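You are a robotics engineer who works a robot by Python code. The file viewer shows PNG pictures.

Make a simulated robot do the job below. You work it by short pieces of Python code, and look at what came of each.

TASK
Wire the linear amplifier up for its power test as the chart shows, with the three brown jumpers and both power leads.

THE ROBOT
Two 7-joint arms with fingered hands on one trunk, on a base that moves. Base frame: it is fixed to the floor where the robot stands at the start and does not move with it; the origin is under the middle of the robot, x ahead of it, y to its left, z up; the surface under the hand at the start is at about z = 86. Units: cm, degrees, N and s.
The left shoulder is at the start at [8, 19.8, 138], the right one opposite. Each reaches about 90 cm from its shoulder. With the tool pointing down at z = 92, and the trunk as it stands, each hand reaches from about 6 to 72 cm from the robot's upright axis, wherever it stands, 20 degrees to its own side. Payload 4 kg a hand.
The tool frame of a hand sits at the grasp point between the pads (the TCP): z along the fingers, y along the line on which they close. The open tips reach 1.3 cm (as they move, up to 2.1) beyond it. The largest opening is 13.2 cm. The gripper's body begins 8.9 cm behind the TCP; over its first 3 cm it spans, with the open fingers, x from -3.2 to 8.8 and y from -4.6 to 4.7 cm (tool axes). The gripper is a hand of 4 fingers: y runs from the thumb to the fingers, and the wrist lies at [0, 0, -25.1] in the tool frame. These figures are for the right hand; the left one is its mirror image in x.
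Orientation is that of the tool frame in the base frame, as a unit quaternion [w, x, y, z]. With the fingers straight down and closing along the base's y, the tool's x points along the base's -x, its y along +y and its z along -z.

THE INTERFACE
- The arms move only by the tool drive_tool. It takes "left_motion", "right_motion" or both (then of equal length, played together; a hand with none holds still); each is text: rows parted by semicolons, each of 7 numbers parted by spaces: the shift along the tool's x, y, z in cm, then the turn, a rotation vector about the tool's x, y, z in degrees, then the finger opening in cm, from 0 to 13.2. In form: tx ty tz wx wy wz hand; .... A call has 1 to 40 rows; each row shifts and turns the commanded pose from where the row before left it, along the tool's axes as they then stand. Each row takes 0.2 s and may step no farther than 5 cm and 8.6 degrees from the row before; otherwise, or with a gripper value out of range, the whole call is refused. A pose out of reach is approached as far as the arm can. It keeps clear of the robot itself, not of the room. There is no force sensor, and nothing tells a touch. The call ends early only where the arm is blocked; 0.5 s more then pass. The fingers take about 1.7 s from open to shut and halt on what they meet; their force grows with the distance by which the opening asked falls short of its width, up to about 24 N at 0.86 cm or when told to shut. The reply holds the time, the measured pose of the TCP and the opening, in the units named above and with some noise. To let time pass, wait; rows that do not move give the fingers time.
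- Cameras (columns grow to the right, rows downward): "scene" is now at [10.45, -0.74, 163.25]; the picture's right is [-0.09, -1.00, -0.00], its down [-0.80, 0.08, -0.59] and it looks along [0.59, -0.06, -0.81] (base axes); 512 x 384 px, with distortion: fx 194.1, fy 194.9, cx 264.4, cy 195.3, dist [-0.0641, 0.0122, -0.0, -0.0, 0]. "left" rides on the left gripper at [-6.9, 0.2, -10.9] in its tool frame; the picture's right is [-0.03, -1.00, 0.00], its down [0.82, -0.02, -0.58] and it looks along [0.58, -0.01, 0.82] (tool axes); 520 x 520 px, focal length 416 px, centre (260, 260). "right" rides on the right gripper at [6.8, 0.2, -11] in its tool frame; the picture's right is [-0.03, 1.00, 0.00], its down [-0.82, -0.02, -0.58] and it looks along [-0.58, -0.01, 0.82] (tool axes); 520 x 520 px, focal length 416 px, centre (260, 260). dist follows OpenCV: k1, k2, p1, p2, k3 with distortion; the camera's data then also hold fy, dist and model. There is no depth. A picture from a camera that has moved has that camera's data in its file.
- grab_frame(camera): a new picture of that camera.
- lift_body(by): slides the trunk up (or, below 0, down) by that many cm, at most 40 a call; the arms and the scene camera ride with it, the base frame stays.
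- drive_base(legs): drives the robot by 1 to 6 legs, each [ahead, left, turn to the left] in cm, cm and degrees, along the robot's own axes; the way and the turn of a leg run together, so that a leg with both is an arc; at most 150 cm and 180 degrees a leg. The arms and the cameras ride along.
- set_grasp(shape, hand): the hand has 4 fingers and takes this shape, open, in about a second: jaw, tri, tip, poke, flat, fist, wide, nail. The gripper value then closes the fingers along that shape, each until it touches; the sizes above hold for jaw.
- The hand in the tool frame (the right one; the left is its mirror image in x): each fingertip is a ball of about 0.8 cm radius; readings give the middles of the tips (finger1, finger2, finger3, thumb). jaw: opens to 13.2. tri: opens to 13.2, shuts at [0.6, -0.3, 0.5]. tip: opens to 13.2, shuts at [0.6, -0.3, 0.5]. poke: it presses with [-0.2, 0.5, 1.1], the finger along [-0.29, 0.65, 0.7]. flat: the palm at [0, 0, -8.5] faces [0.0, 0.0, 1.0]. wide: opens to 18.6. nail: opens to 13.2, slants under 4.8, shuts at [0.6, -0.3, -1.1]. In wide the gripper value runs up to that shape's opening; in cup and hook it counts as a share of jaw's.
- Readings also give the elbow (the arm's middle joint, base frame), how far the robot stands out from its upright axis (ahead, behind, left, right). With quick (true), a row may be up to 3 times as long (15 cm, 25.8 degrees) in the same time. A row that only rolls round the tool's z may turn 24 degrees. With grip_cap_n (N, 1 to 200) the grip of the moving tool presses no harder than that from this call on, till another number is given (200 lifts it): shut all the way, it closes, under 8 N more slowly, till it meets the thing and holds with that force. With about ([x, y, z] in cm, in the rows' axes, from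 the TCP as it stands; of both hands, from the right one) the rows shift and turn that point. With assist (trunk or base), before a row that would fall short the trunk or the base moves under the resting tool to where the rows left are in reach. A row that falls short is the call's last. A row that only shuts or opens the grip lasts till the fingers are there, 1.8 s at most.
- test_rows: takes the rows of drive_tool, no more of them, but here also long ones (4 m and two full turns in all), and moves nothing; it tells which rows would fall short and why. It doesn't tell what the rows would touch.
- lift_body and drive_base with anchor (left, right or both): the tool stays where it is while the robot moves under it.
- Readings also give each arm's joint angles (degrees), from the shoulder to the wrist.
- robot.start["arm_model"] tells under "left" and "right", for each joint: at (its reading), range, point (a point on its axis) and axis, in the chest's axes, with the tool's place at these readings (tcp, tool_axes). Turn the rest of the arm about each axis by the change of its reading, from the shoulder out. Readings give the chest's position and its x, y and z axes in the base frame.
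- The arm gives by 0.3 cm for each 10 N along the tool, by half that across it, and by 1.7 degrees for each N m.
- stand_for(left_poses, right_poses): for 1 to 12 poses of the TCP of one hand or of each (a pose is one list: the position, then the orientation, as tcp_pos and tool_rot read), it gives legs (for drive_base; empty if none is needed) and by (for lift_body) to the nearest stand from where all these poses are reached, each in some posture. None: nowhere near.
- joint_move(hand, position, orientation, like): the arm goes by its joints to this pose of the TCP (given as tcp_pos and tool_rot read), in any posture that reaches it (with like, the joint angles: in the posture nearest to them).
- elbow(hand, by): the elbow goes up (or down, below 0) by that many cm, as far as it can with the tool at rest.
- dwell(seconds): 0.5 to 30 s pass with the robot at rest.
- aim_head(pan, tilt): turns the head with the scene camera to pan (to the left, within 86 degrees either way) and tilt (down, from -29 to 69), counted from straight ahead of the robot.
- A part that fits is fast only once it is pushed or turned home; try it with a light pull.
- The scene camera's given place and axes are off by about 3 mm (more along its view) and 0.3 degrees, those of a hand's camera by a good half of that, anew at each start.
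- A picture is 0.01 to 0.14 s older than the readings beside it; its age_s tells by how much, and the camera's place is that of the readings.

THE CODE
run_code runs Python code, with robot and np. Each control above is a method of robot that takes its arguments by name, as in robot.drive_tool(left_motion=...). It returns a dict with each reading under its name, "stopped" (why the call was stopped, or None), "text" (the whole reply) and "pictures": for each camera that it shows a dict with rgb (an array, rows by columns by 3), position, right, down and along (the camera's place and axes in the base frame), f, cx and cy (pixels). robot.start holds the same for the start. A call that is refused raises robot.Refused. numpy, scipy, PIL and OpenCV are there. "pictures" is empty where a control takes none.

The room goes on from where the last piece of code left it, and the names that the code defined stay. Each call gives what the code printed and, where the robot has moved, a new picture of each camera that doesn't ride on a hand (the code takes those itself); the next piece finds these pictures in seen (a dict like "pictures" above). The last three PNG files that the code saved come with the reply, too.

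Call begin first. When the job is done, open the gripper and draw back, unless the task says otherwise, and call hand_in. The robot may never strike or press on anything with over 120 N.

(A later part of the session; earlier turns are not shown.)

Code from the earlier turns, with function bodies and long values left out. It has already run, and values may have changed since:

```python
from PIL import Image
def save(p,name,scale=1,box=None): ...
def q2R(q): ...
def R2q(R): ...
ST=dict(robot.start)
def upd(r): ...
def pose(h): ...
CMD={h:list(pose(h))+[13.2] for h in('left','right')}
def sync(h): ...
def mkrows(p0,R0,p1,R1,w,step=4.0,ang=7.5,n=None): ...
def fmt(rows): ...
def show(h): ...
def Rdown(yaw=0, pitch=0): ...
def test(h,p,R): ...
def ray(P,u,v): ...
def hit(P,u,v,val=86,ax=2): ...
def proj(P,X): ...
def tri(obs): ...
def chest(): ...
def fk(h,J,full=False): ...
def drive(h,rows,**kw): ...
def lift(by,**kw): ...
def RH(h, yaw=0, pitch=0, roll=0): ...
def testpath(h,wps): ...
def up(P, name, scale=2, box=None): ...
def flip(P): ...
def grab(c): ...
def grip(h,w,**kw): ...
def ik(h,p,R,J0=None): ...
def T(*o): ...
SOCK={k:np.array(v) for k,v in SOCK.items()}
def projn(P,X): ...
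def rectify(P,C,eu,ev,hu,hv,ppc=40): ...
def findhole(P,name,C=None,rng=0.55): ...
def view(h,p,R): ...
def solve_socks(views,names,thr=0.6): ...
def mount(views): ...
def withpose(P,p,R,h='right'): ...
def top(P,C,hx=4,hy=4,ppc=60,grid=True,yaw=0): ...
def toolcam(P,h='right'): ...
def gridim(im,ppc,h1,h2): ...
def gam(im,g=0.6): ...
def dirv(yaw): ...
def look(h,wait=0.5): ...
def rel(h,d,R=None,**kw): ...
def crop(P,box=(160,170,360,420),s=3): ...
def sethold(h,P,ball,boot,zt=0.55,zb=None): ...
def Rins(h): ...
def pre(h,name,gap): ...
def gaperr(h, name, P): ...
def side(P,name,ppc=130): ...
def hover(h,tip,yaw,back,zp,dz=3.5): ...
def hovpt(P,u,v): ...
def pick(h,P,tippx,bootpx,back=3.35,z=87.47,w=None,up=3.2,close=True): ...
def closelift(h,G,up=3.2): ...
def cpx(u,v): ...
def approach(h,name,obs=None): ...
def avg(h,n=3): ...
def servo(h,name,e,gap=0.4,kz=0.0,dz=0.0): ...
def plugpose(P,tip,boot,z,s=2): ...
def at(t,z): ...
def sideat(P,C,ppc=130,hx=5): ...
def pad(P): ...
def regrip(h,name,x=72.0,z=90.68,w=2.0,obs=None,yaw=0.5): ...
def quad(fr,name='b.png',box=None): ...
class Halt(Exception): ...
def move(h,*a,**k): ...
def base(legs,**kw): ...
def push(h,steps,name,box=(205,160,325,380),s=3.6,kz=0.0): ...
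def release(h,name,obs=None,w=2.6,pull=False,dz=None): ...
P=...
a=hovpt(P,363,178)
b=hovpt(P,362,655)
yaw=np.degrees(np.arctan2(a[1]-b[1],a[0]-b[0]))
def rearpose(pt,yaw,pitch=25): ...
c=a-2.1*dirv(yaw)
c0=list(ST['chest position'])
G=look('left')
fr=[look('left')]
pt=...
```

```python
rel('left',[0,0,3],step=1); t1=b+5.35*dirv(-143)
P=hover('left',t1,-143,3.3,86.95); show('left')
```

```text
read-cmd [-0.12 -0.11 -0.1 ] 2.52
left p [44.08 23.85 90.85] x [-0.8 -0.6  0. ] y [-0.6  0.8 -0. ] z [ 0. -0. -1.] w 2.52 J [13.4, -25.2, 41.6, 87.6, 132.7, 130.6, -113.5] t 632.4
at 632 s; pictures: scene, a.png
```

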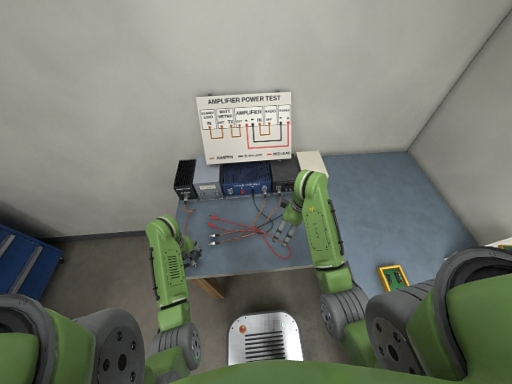

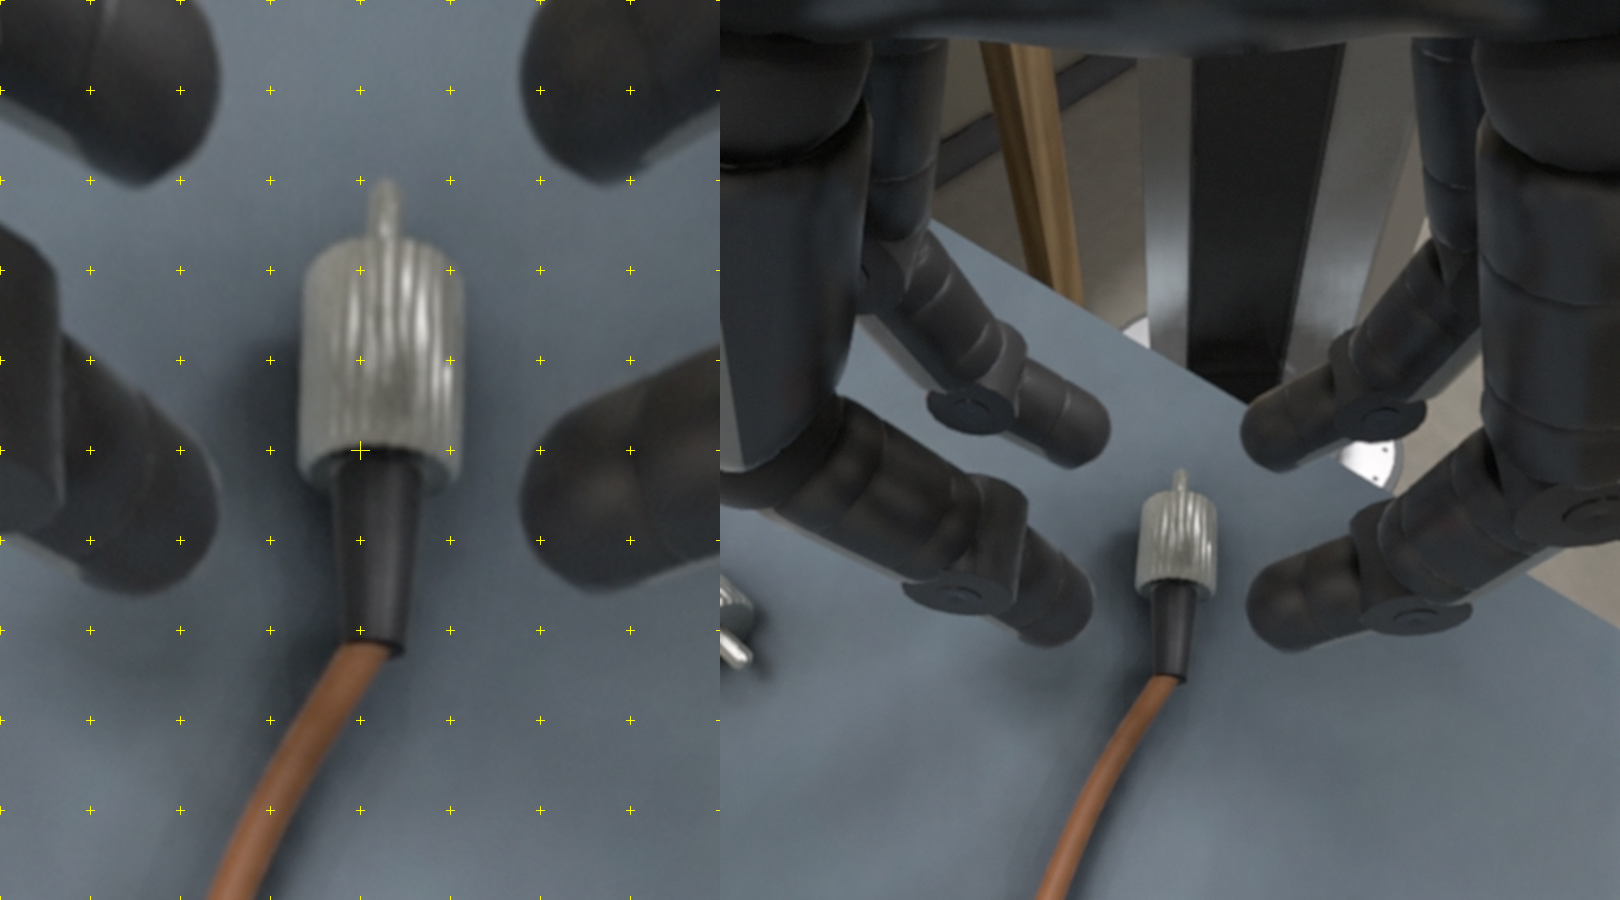

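```python
G=pick('left',P,(386,178),(373,648),back=3.2,z=87.47,close=False); pad(G)
```

```text
tip [41.37 22.19 86.95] yaw -144.6 len 5.22
down [44.21 24.27 87.52]
at 635 s; pictures: scene, b.png
```

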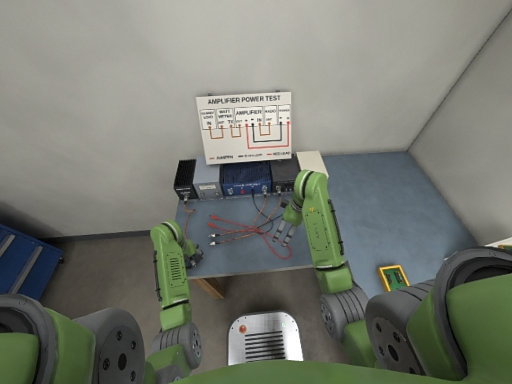

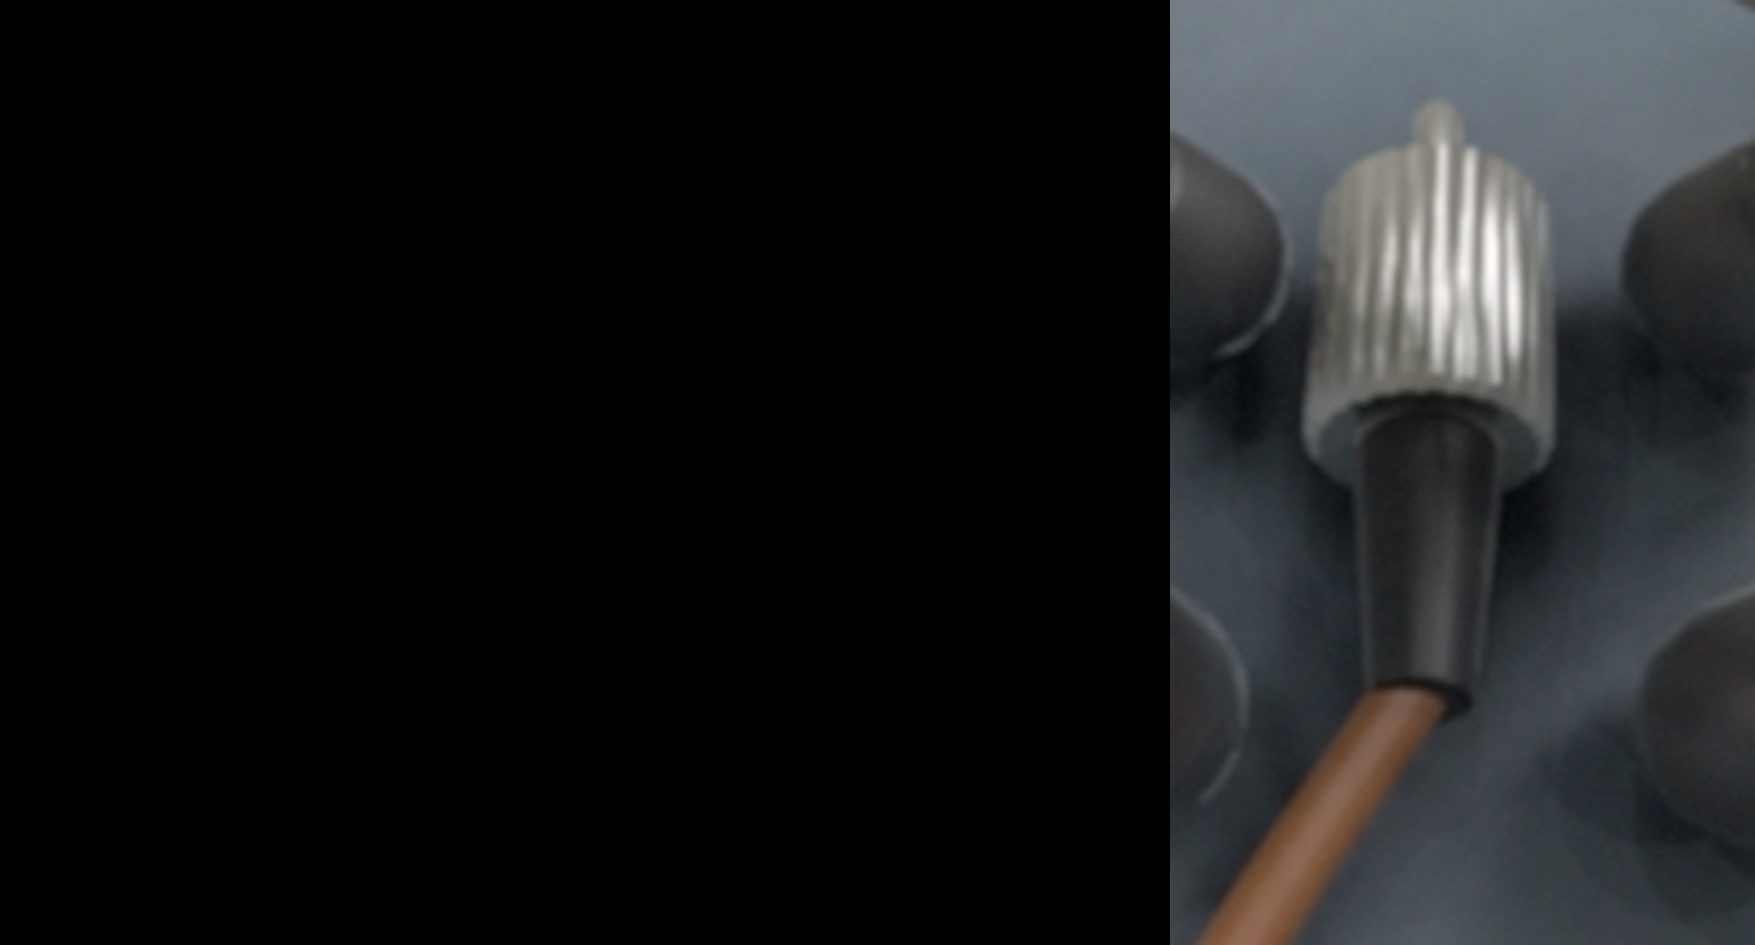

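```python
rel('left',0.25*dirv(-144.6)+[0,0,-0.05],step=0.3); G=look('left'); G2=closelift('left',G,up=5)
for p,y_ in (([46,21,93.5],-105),([52,19.5,94],-55),([58,20.5,94],-20)): move('left',p,RH('left',y_),step=1.2,ang=5)
move('right',[47,-15,103],RH('right',60,10))
base([[11.5,0,0]],anchor='left')
move('left',[64,21.5,93],RH('left',0),step=1.2); move('left',[68.5,21.6,91],step=1)
G3=look('left'); pad(G3); r=findhole(G3,'WANT'); print(r[3],r[1],G3['tcp'][0]-CMD['left'][0])
w=[([62,-2,102],RH('right',80,18)),([66,7,99],RH('right',78,18)),([67.5,8.5,96],RH('right',80,20))]
if testpath('right',w):
    move('right',*w[0],w=6.5); move('right',*w[1]); move('right',*w[2]); Rp=look('right'); save(Rp,'c.png',2); show('right')
```

```text
0.55 [[-1.78, 1.13, 0.52], [1.79, 1.37, 0.51], [1.81, -1.34, 0.51], [-1.9, -0.66, 0.35]]
  err [-0.35  0.1   0.38] 0.3
base [16.71, -3.01, -0.3] [17.19, -2.98, 142.52]
[75.1  21.49 90.18] 0.9510465860366821 [ 0.08 -0.03  0.02]
every row is in reach
right p [67.89  8.72 95.91] x [-0.16 -0.92 -0.34] y [-0.98  0.17 -0.  ] z [ 0.06  0.34 -0.94] w 6.41 J [-29.0, 5.4, 41.8, 54.3, 161.3, 107.3, 6.1] t 659.7
at 660 s; pictures: scene, a.png, b.png, c.png
```

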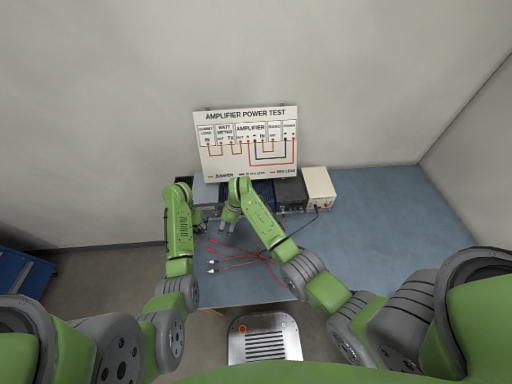

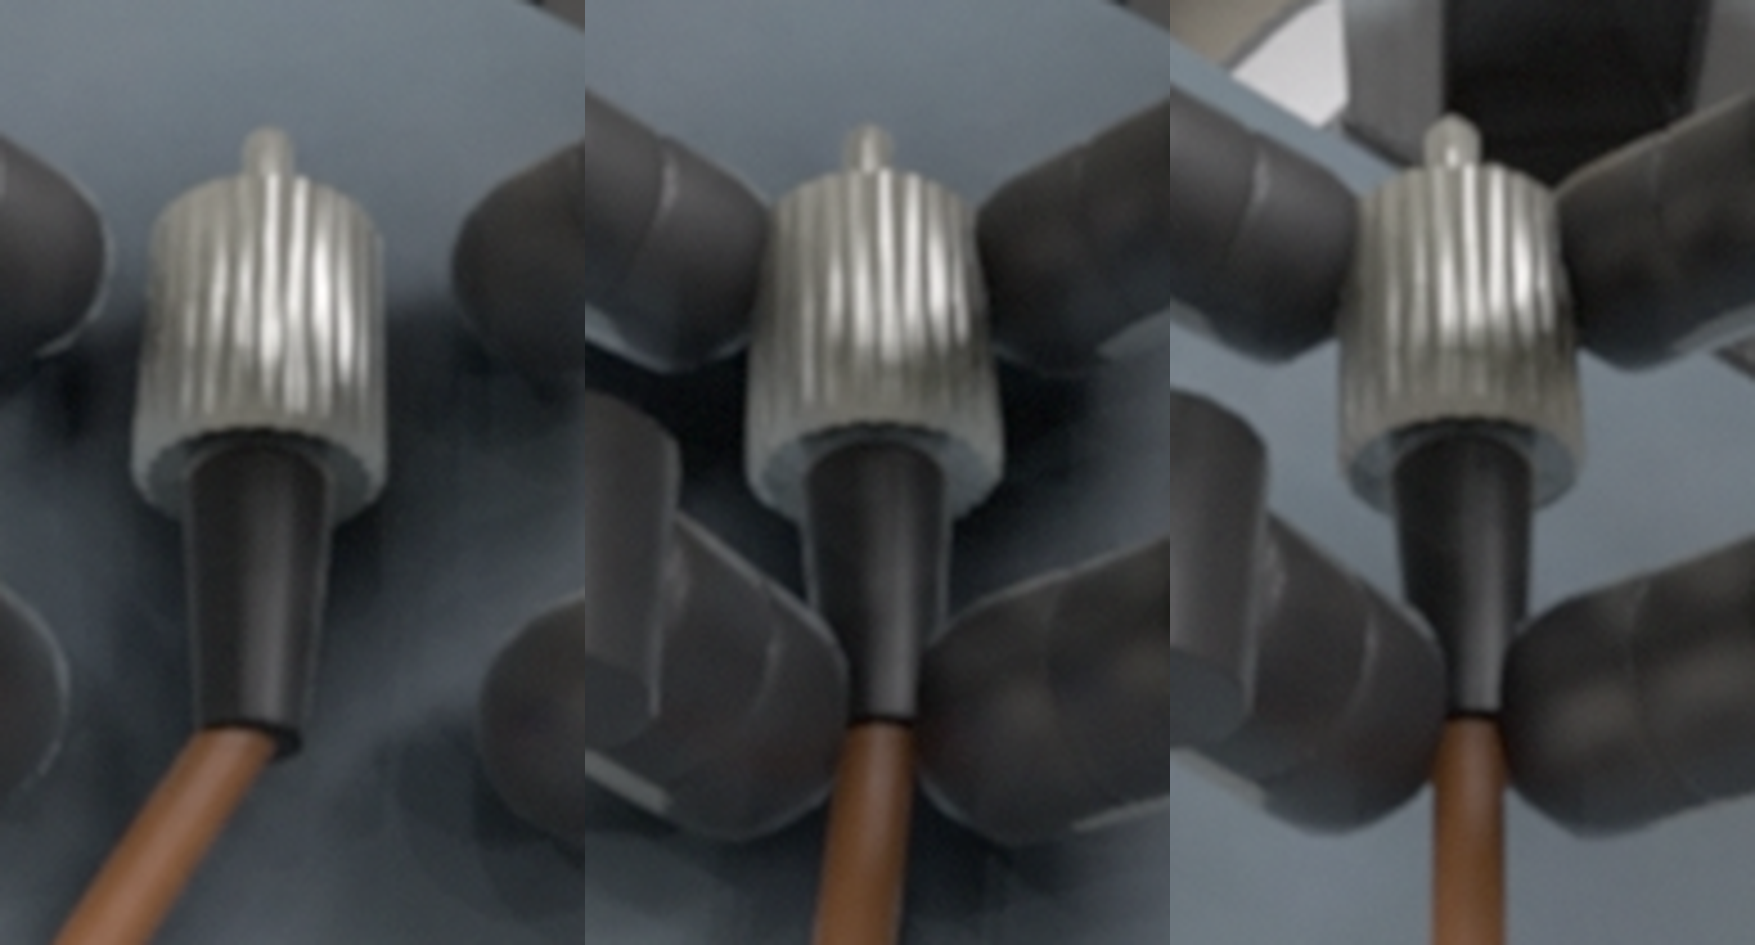

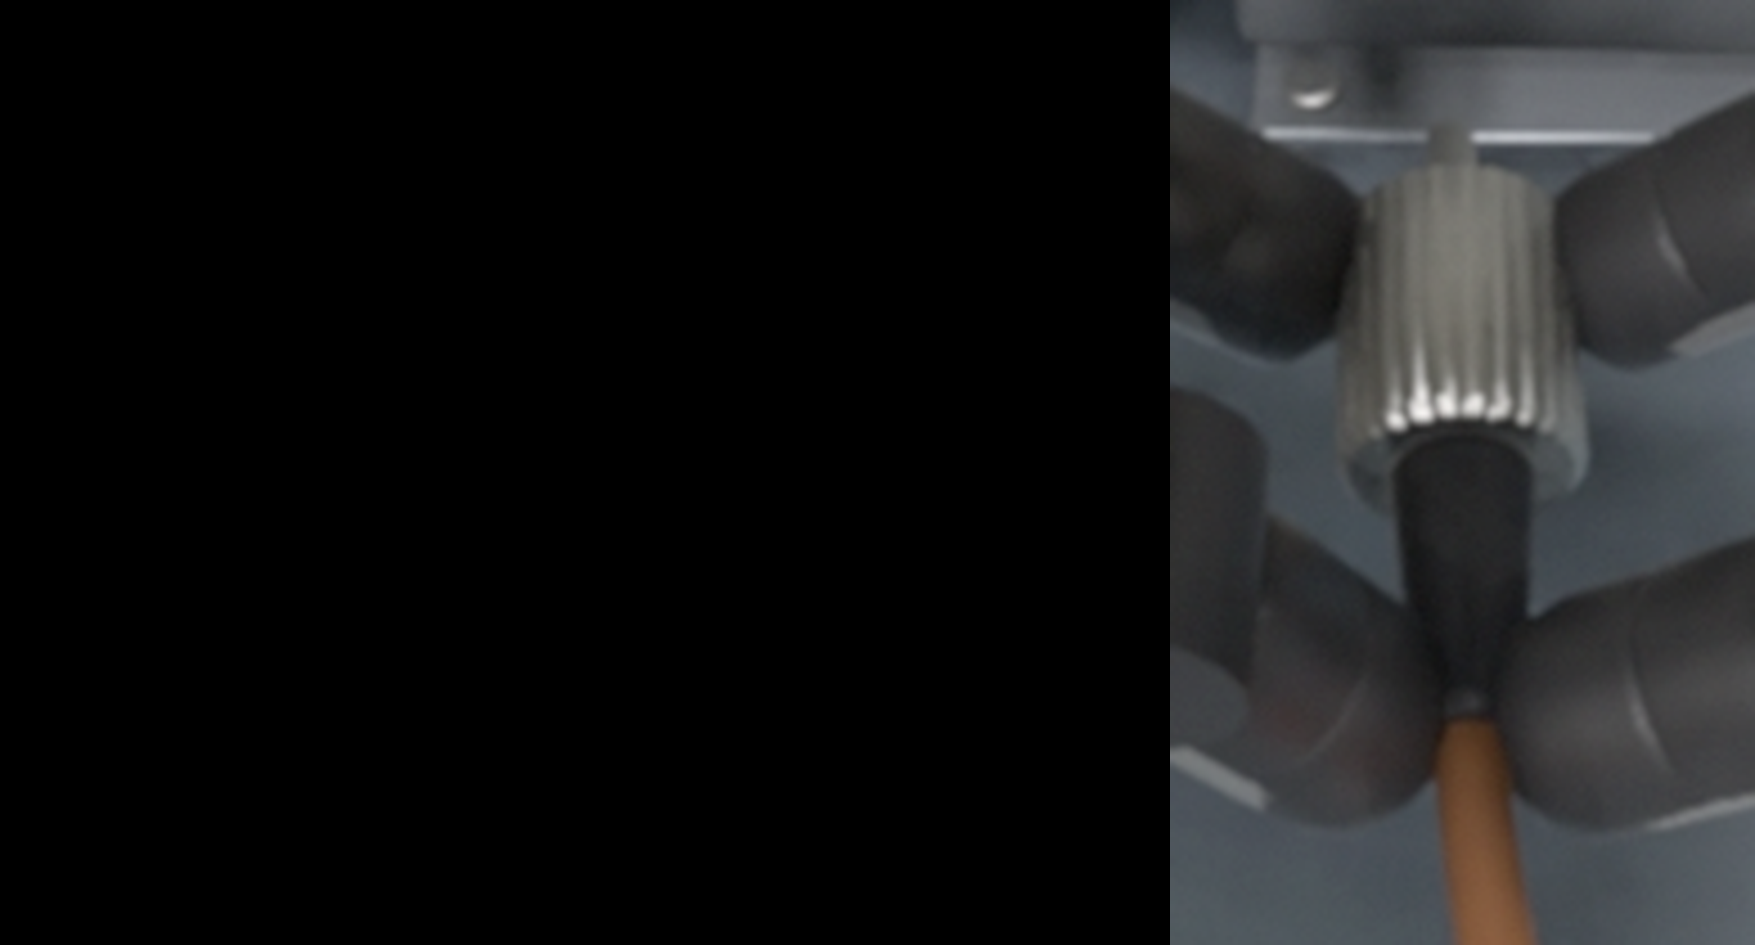

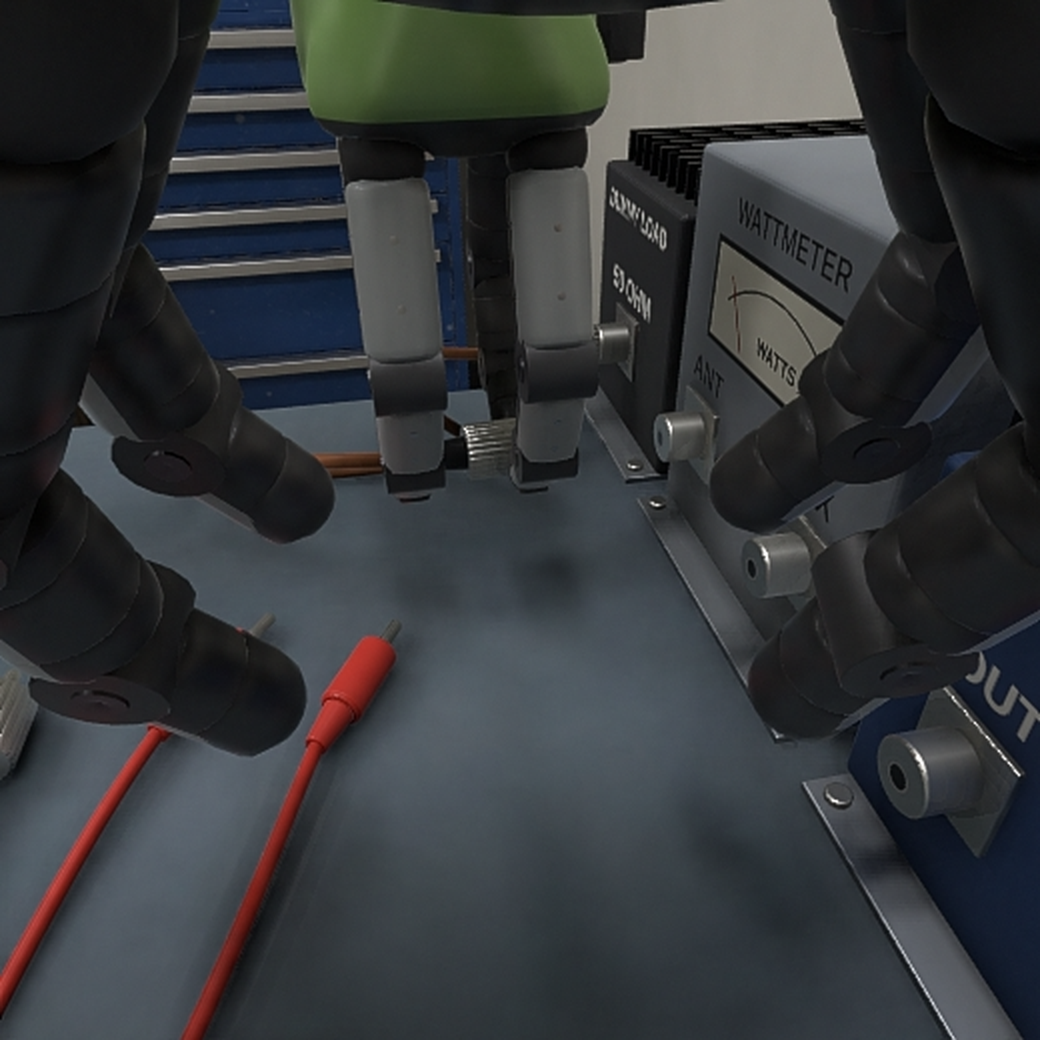

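```python
SOCK['WANT'][1]=21.5
sethold('left',G3,cpx(1453,140),cpx(1472,728),0.65,0.65)
e=approach('left','WANT'); Image.fromarray(side(look('right'),'WANT')).save('b.png')
```

```text
tip [3.22 0.08 0.65] dir [ 1.   -0.05  0.  ] len 5.230069597631527
hole-tip [ 2.08 -0.01 -0.27] score 0.93 px [261.78 182.2 ] | cmd [69.69 21.73 90.87] read [69.87 21.74 90.93]
hole-tip [ 0.72 -0.03 -0.19] score 0.78 px [263.04 205.95] | cmd [70.89 21.72 90.87] read [71.08 21.7  90.91]
at 664 s; pictures: scene, a.png, b.png
```

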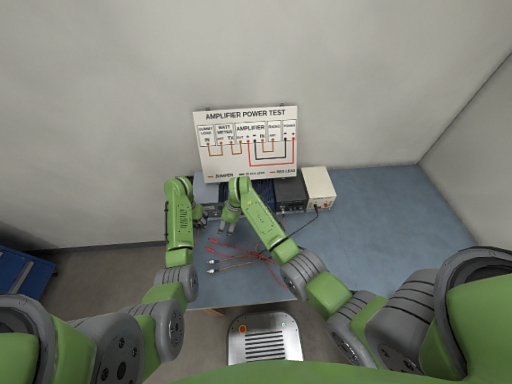

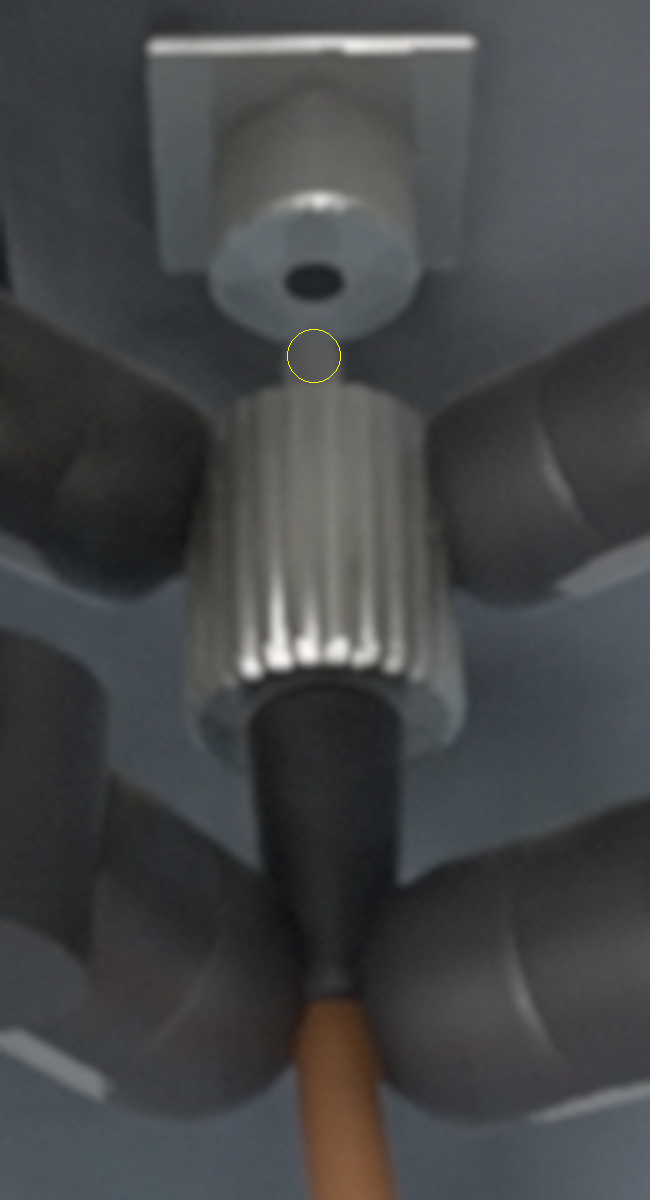

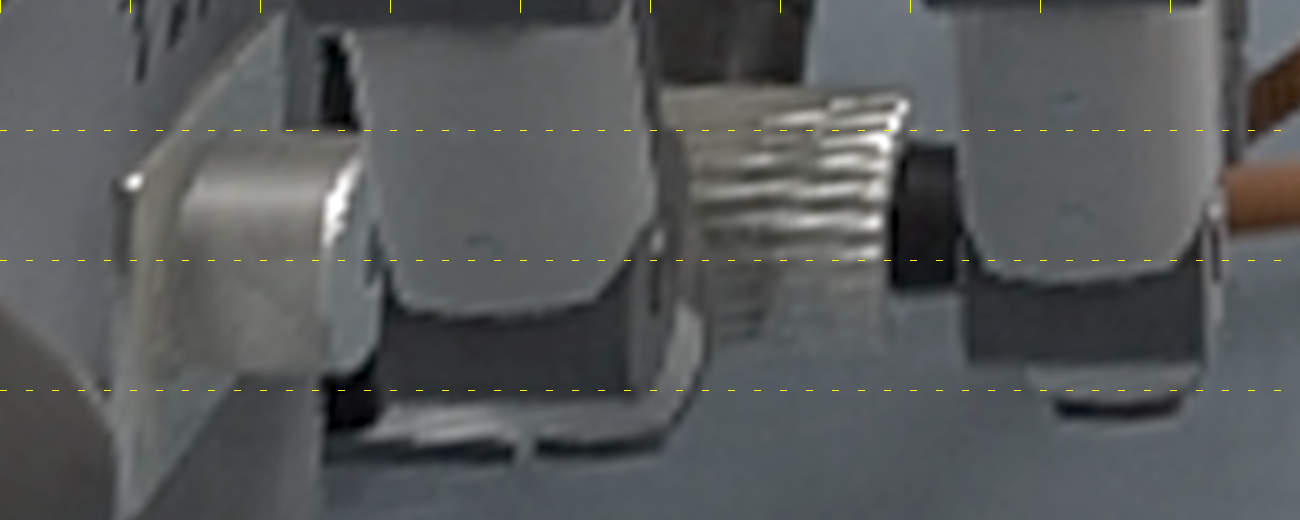

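```python
e,P=servo('left','WANT',e,gap=0.4,dz=-0.24)
s0=side(look('right'),'WANT',100)
PP=push('left',[0.4,0.4],'WANT',s=5); Image.fromarray(np.vstack([s0,side(look('right'),'WANT',100)])).save('b.png')
```

```text
hole-tip [0.41 0.05 0.01] score 0.73 px [261.34 208.24] | cmd [71.21 21.7  90.63] read [71.35 21.68 90.75]
[71.61 21.7  90.63] [71.75 21.57 90.61] lag -0.14
[72.01 21.7  90.63] [72.03 21.84 90.74] lag -0.02
at 669 s; pictures: scene, a.png, b.png
```

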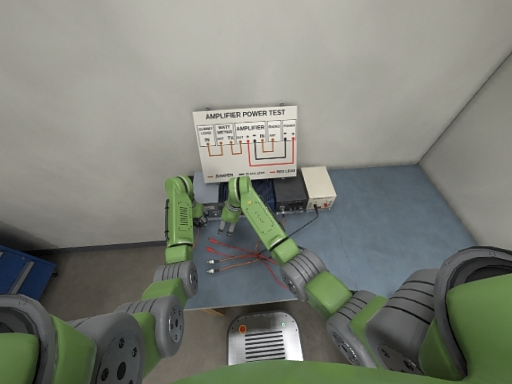

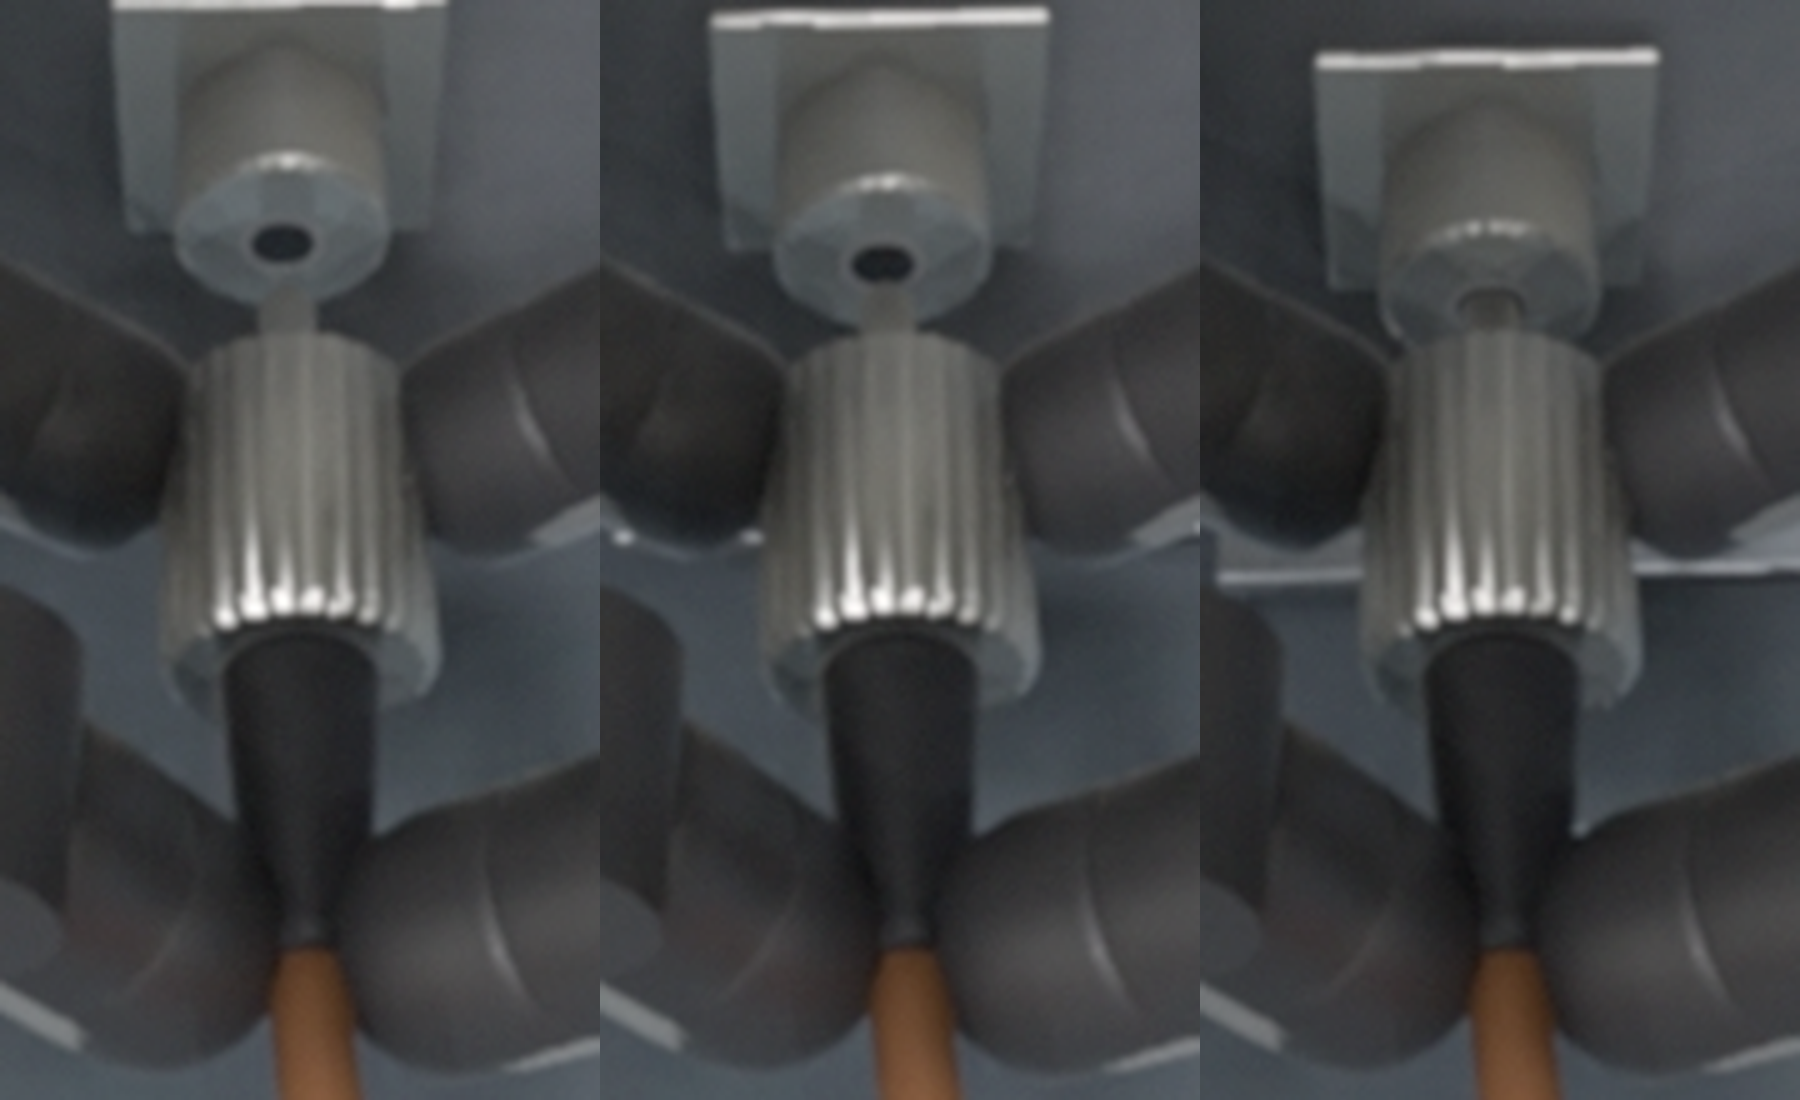

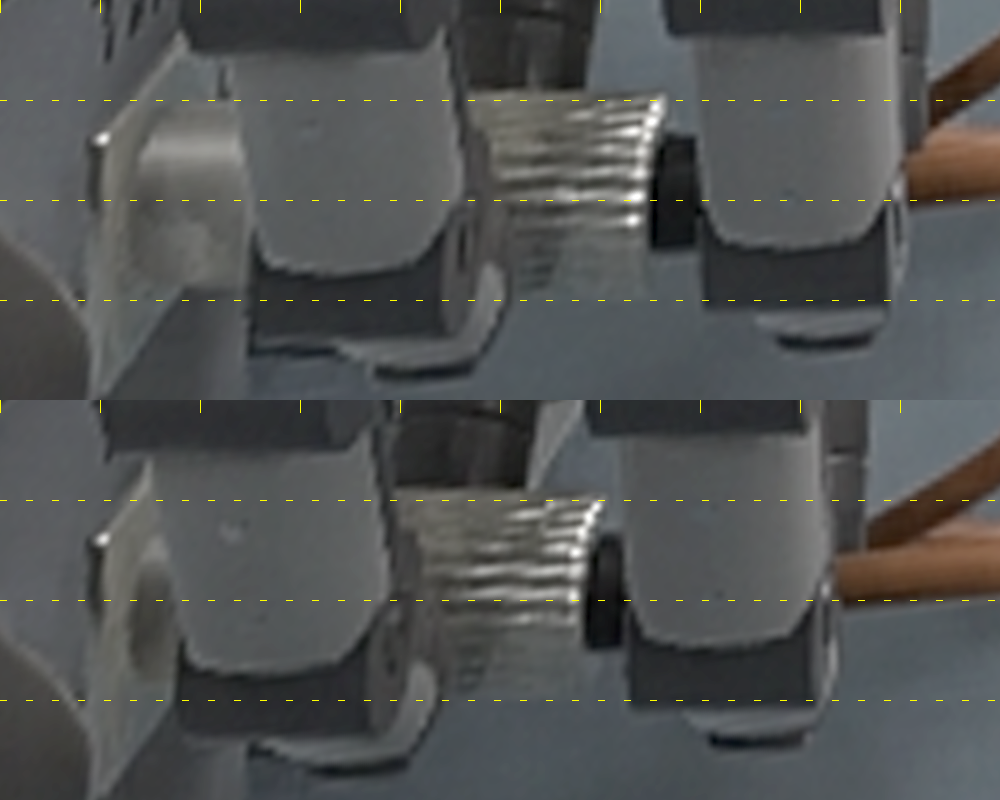

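```python
PP=push('left',[0.6,0.5,0.45,0.3],'WANT',kz=0.08); Image.fromarray(side(look('right'),'WANT')).save('b.png')
```

```text
[72.61 21.7  90.68] [72.4  21.91 90.63] lag 0.21
[73.11 21.7  90.72] [72.62 21.84 90.59] lag 0.49
[73.56 21.7  90.75] [73.13 21.75 90.61] lag 0.43
[73.86 21.7  90.78] [73.16 21.74 90.6 ] lag 0.70
at 675 s; pictures: scene, a.png, b.png
```

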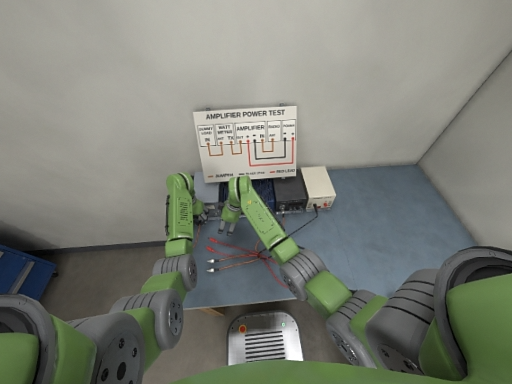

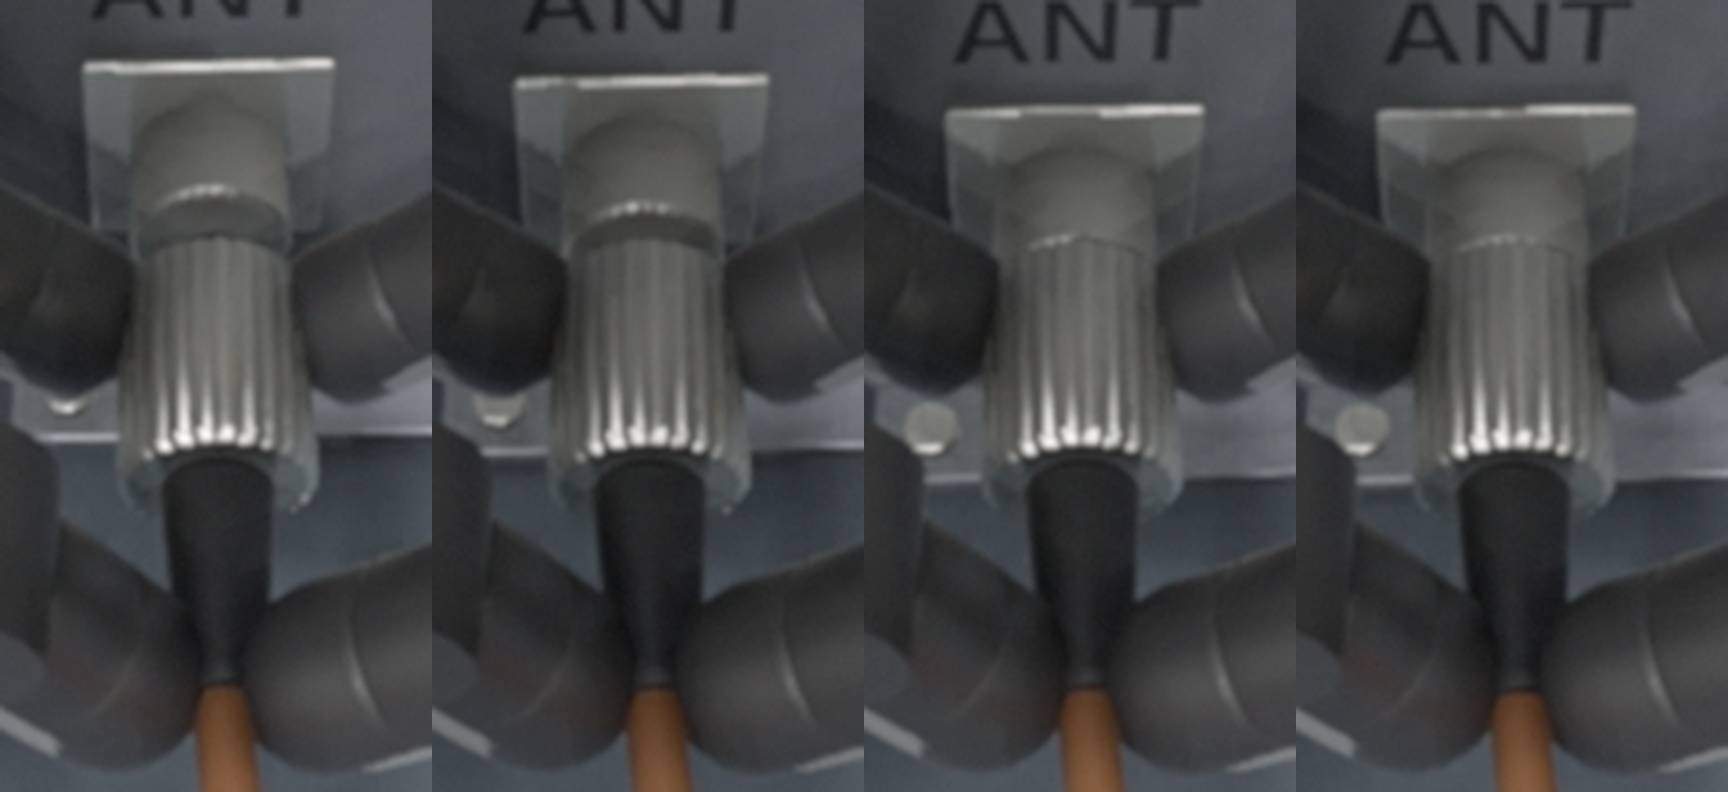

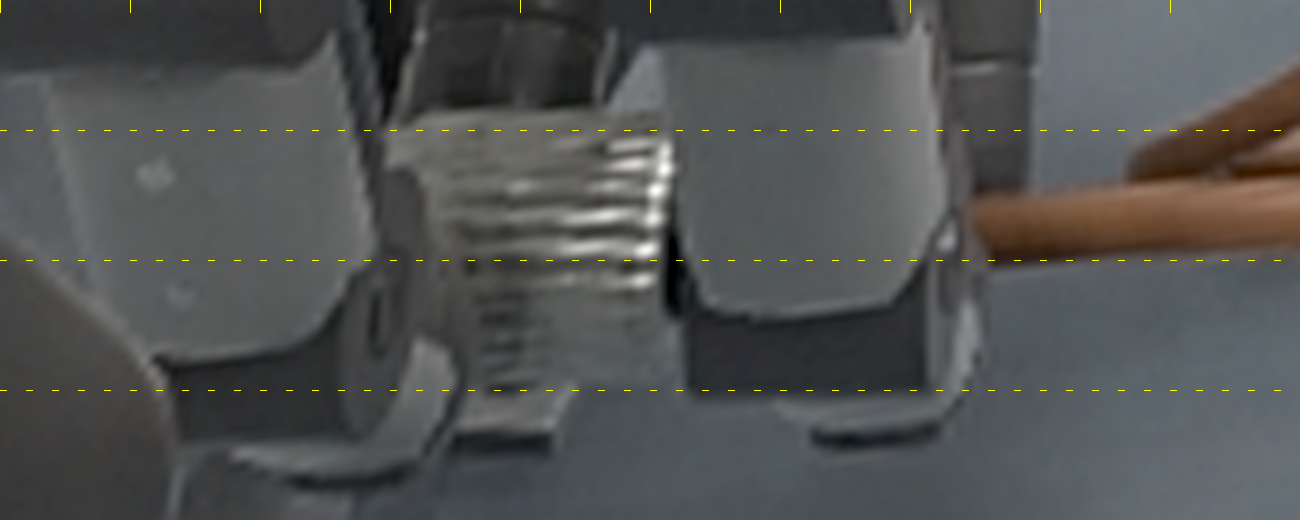

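```python
r=release('left','WANT','right',pull=True,dz=-0.12)
print(CMD['left'][0], pose('left')[0])
```

```text
[72.06 21.7  94.96] [72.15 21.7  94.9 ]
at 682 s; pictures: scene, b.png, a.png
```

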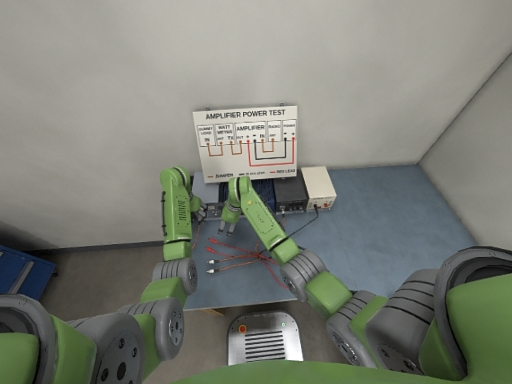

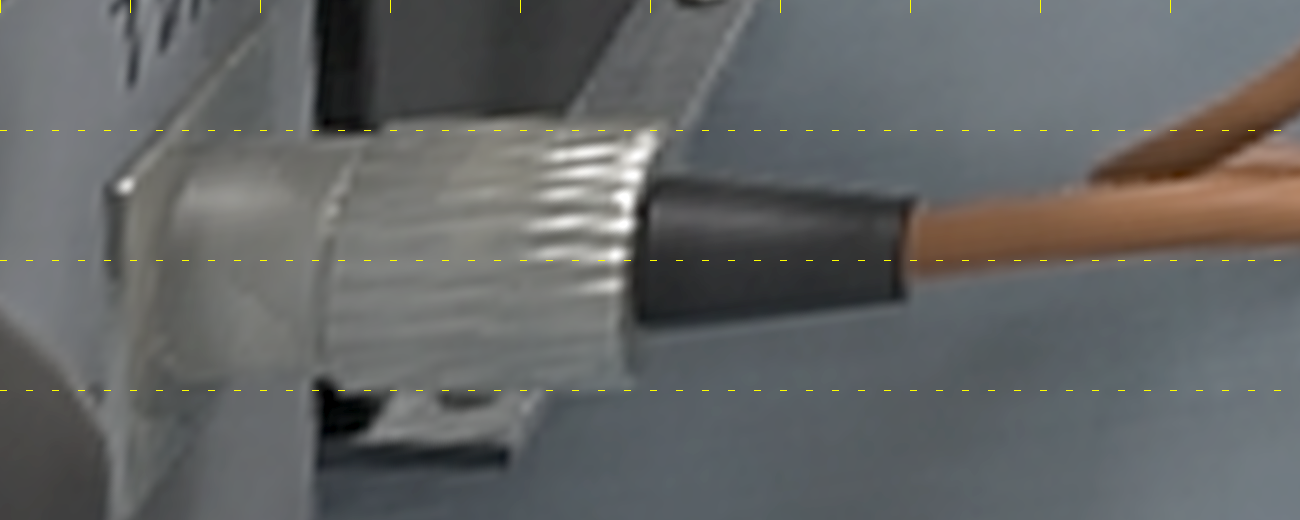

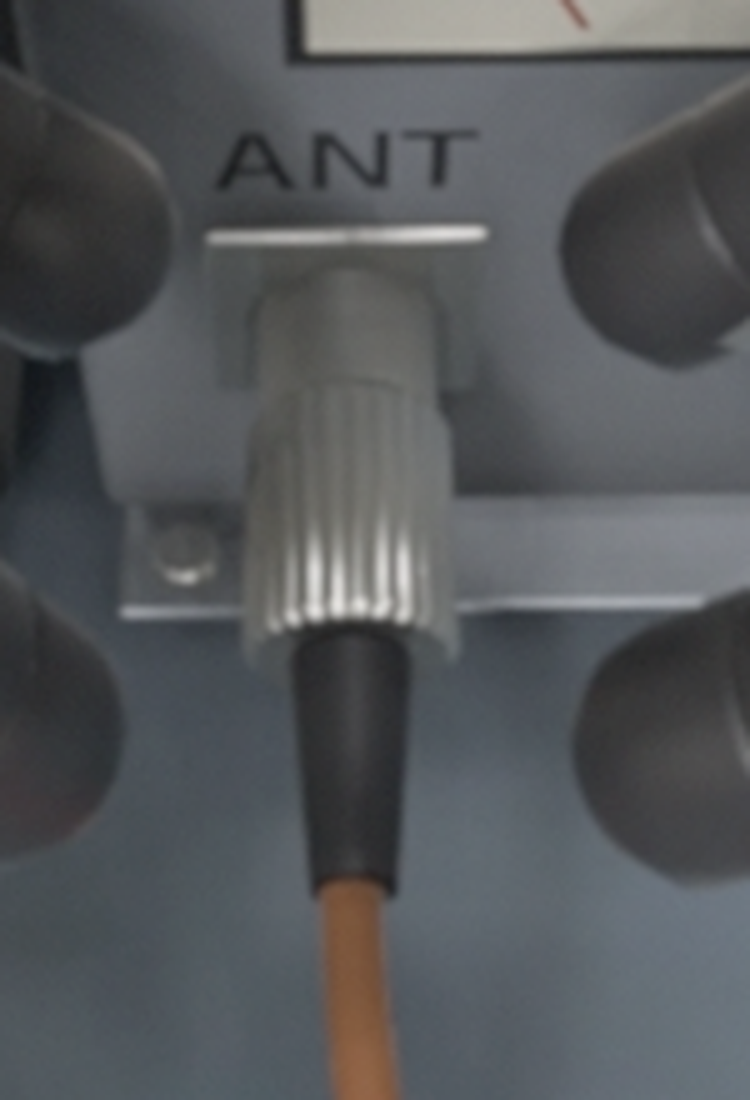

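```python
move('left',[68,24,100],RH('left',0),step=2)
move('left',[64,38,101],RH('left',0),step=3)
move('right',[64,8.5,101],RH('right',80,10),step=2)
move('right',[57,12,104],RH('right',70,0),w=6.5,step=2.5)
P=look('right'); save(P,'a.png',2); print(P['tcp'][0])
```

```text
[ 57.21  12.02 104.29]
at 689 s; pictures: scene, a.png
```

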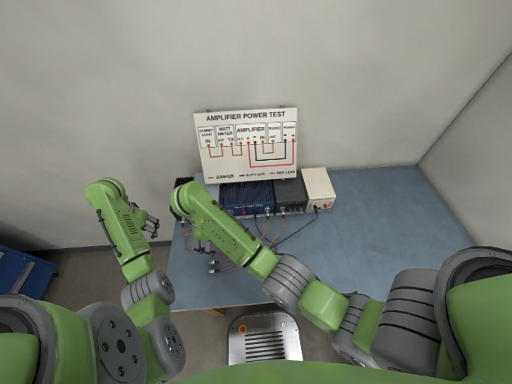

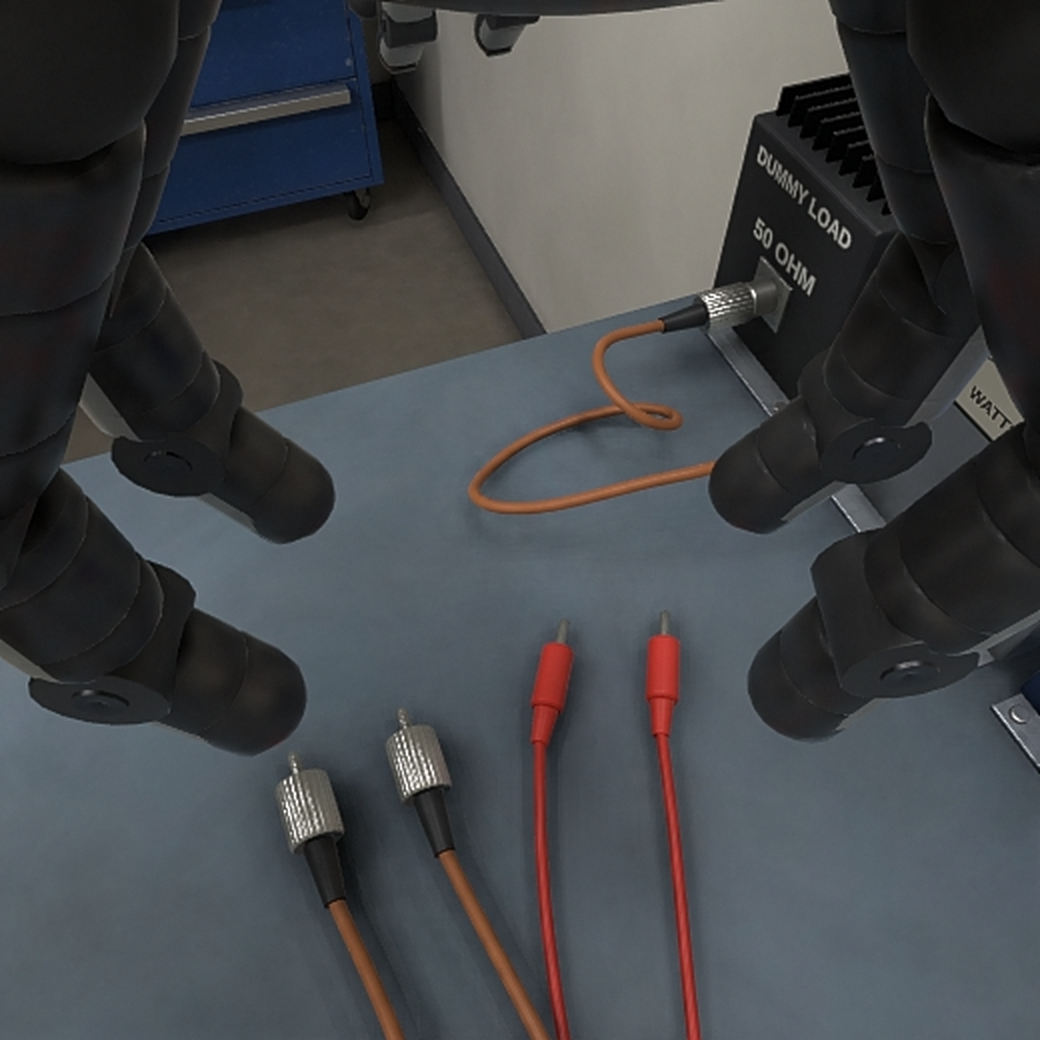

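```python
RF=plugpose(P,(665,610),(660,735),86.65)
RN=plugpose(P,(565,620),(540,741),86.65)
AF=plugpose(P,(401,708),(446,852),86.95)
AN=plugpose(P,(293,753),(335,902),86.95)
move('right',[55,-2,105],RH('right',70,-5),w=10,step=3)
P1=look('right'); save(P1,'a.png',2)
move('right',[53,-15,105],RH('right',70,-5),w=10,step=3)
P2=look('right'); save(P2,'b.png',2)
```

```text
tip [65.97 18.24 86.65] yaw 60.6 len 5.09
tip [62.17 19.27 86.65] yaw 56.2 len 4.94
tip [55.21 18.02 86.95] yaw 89.1 len 5.26
tip [51.26 17.82 86.95] yaw 91.7 len 5.20
at 692 s; pictures: scene, a.png, b.png
```

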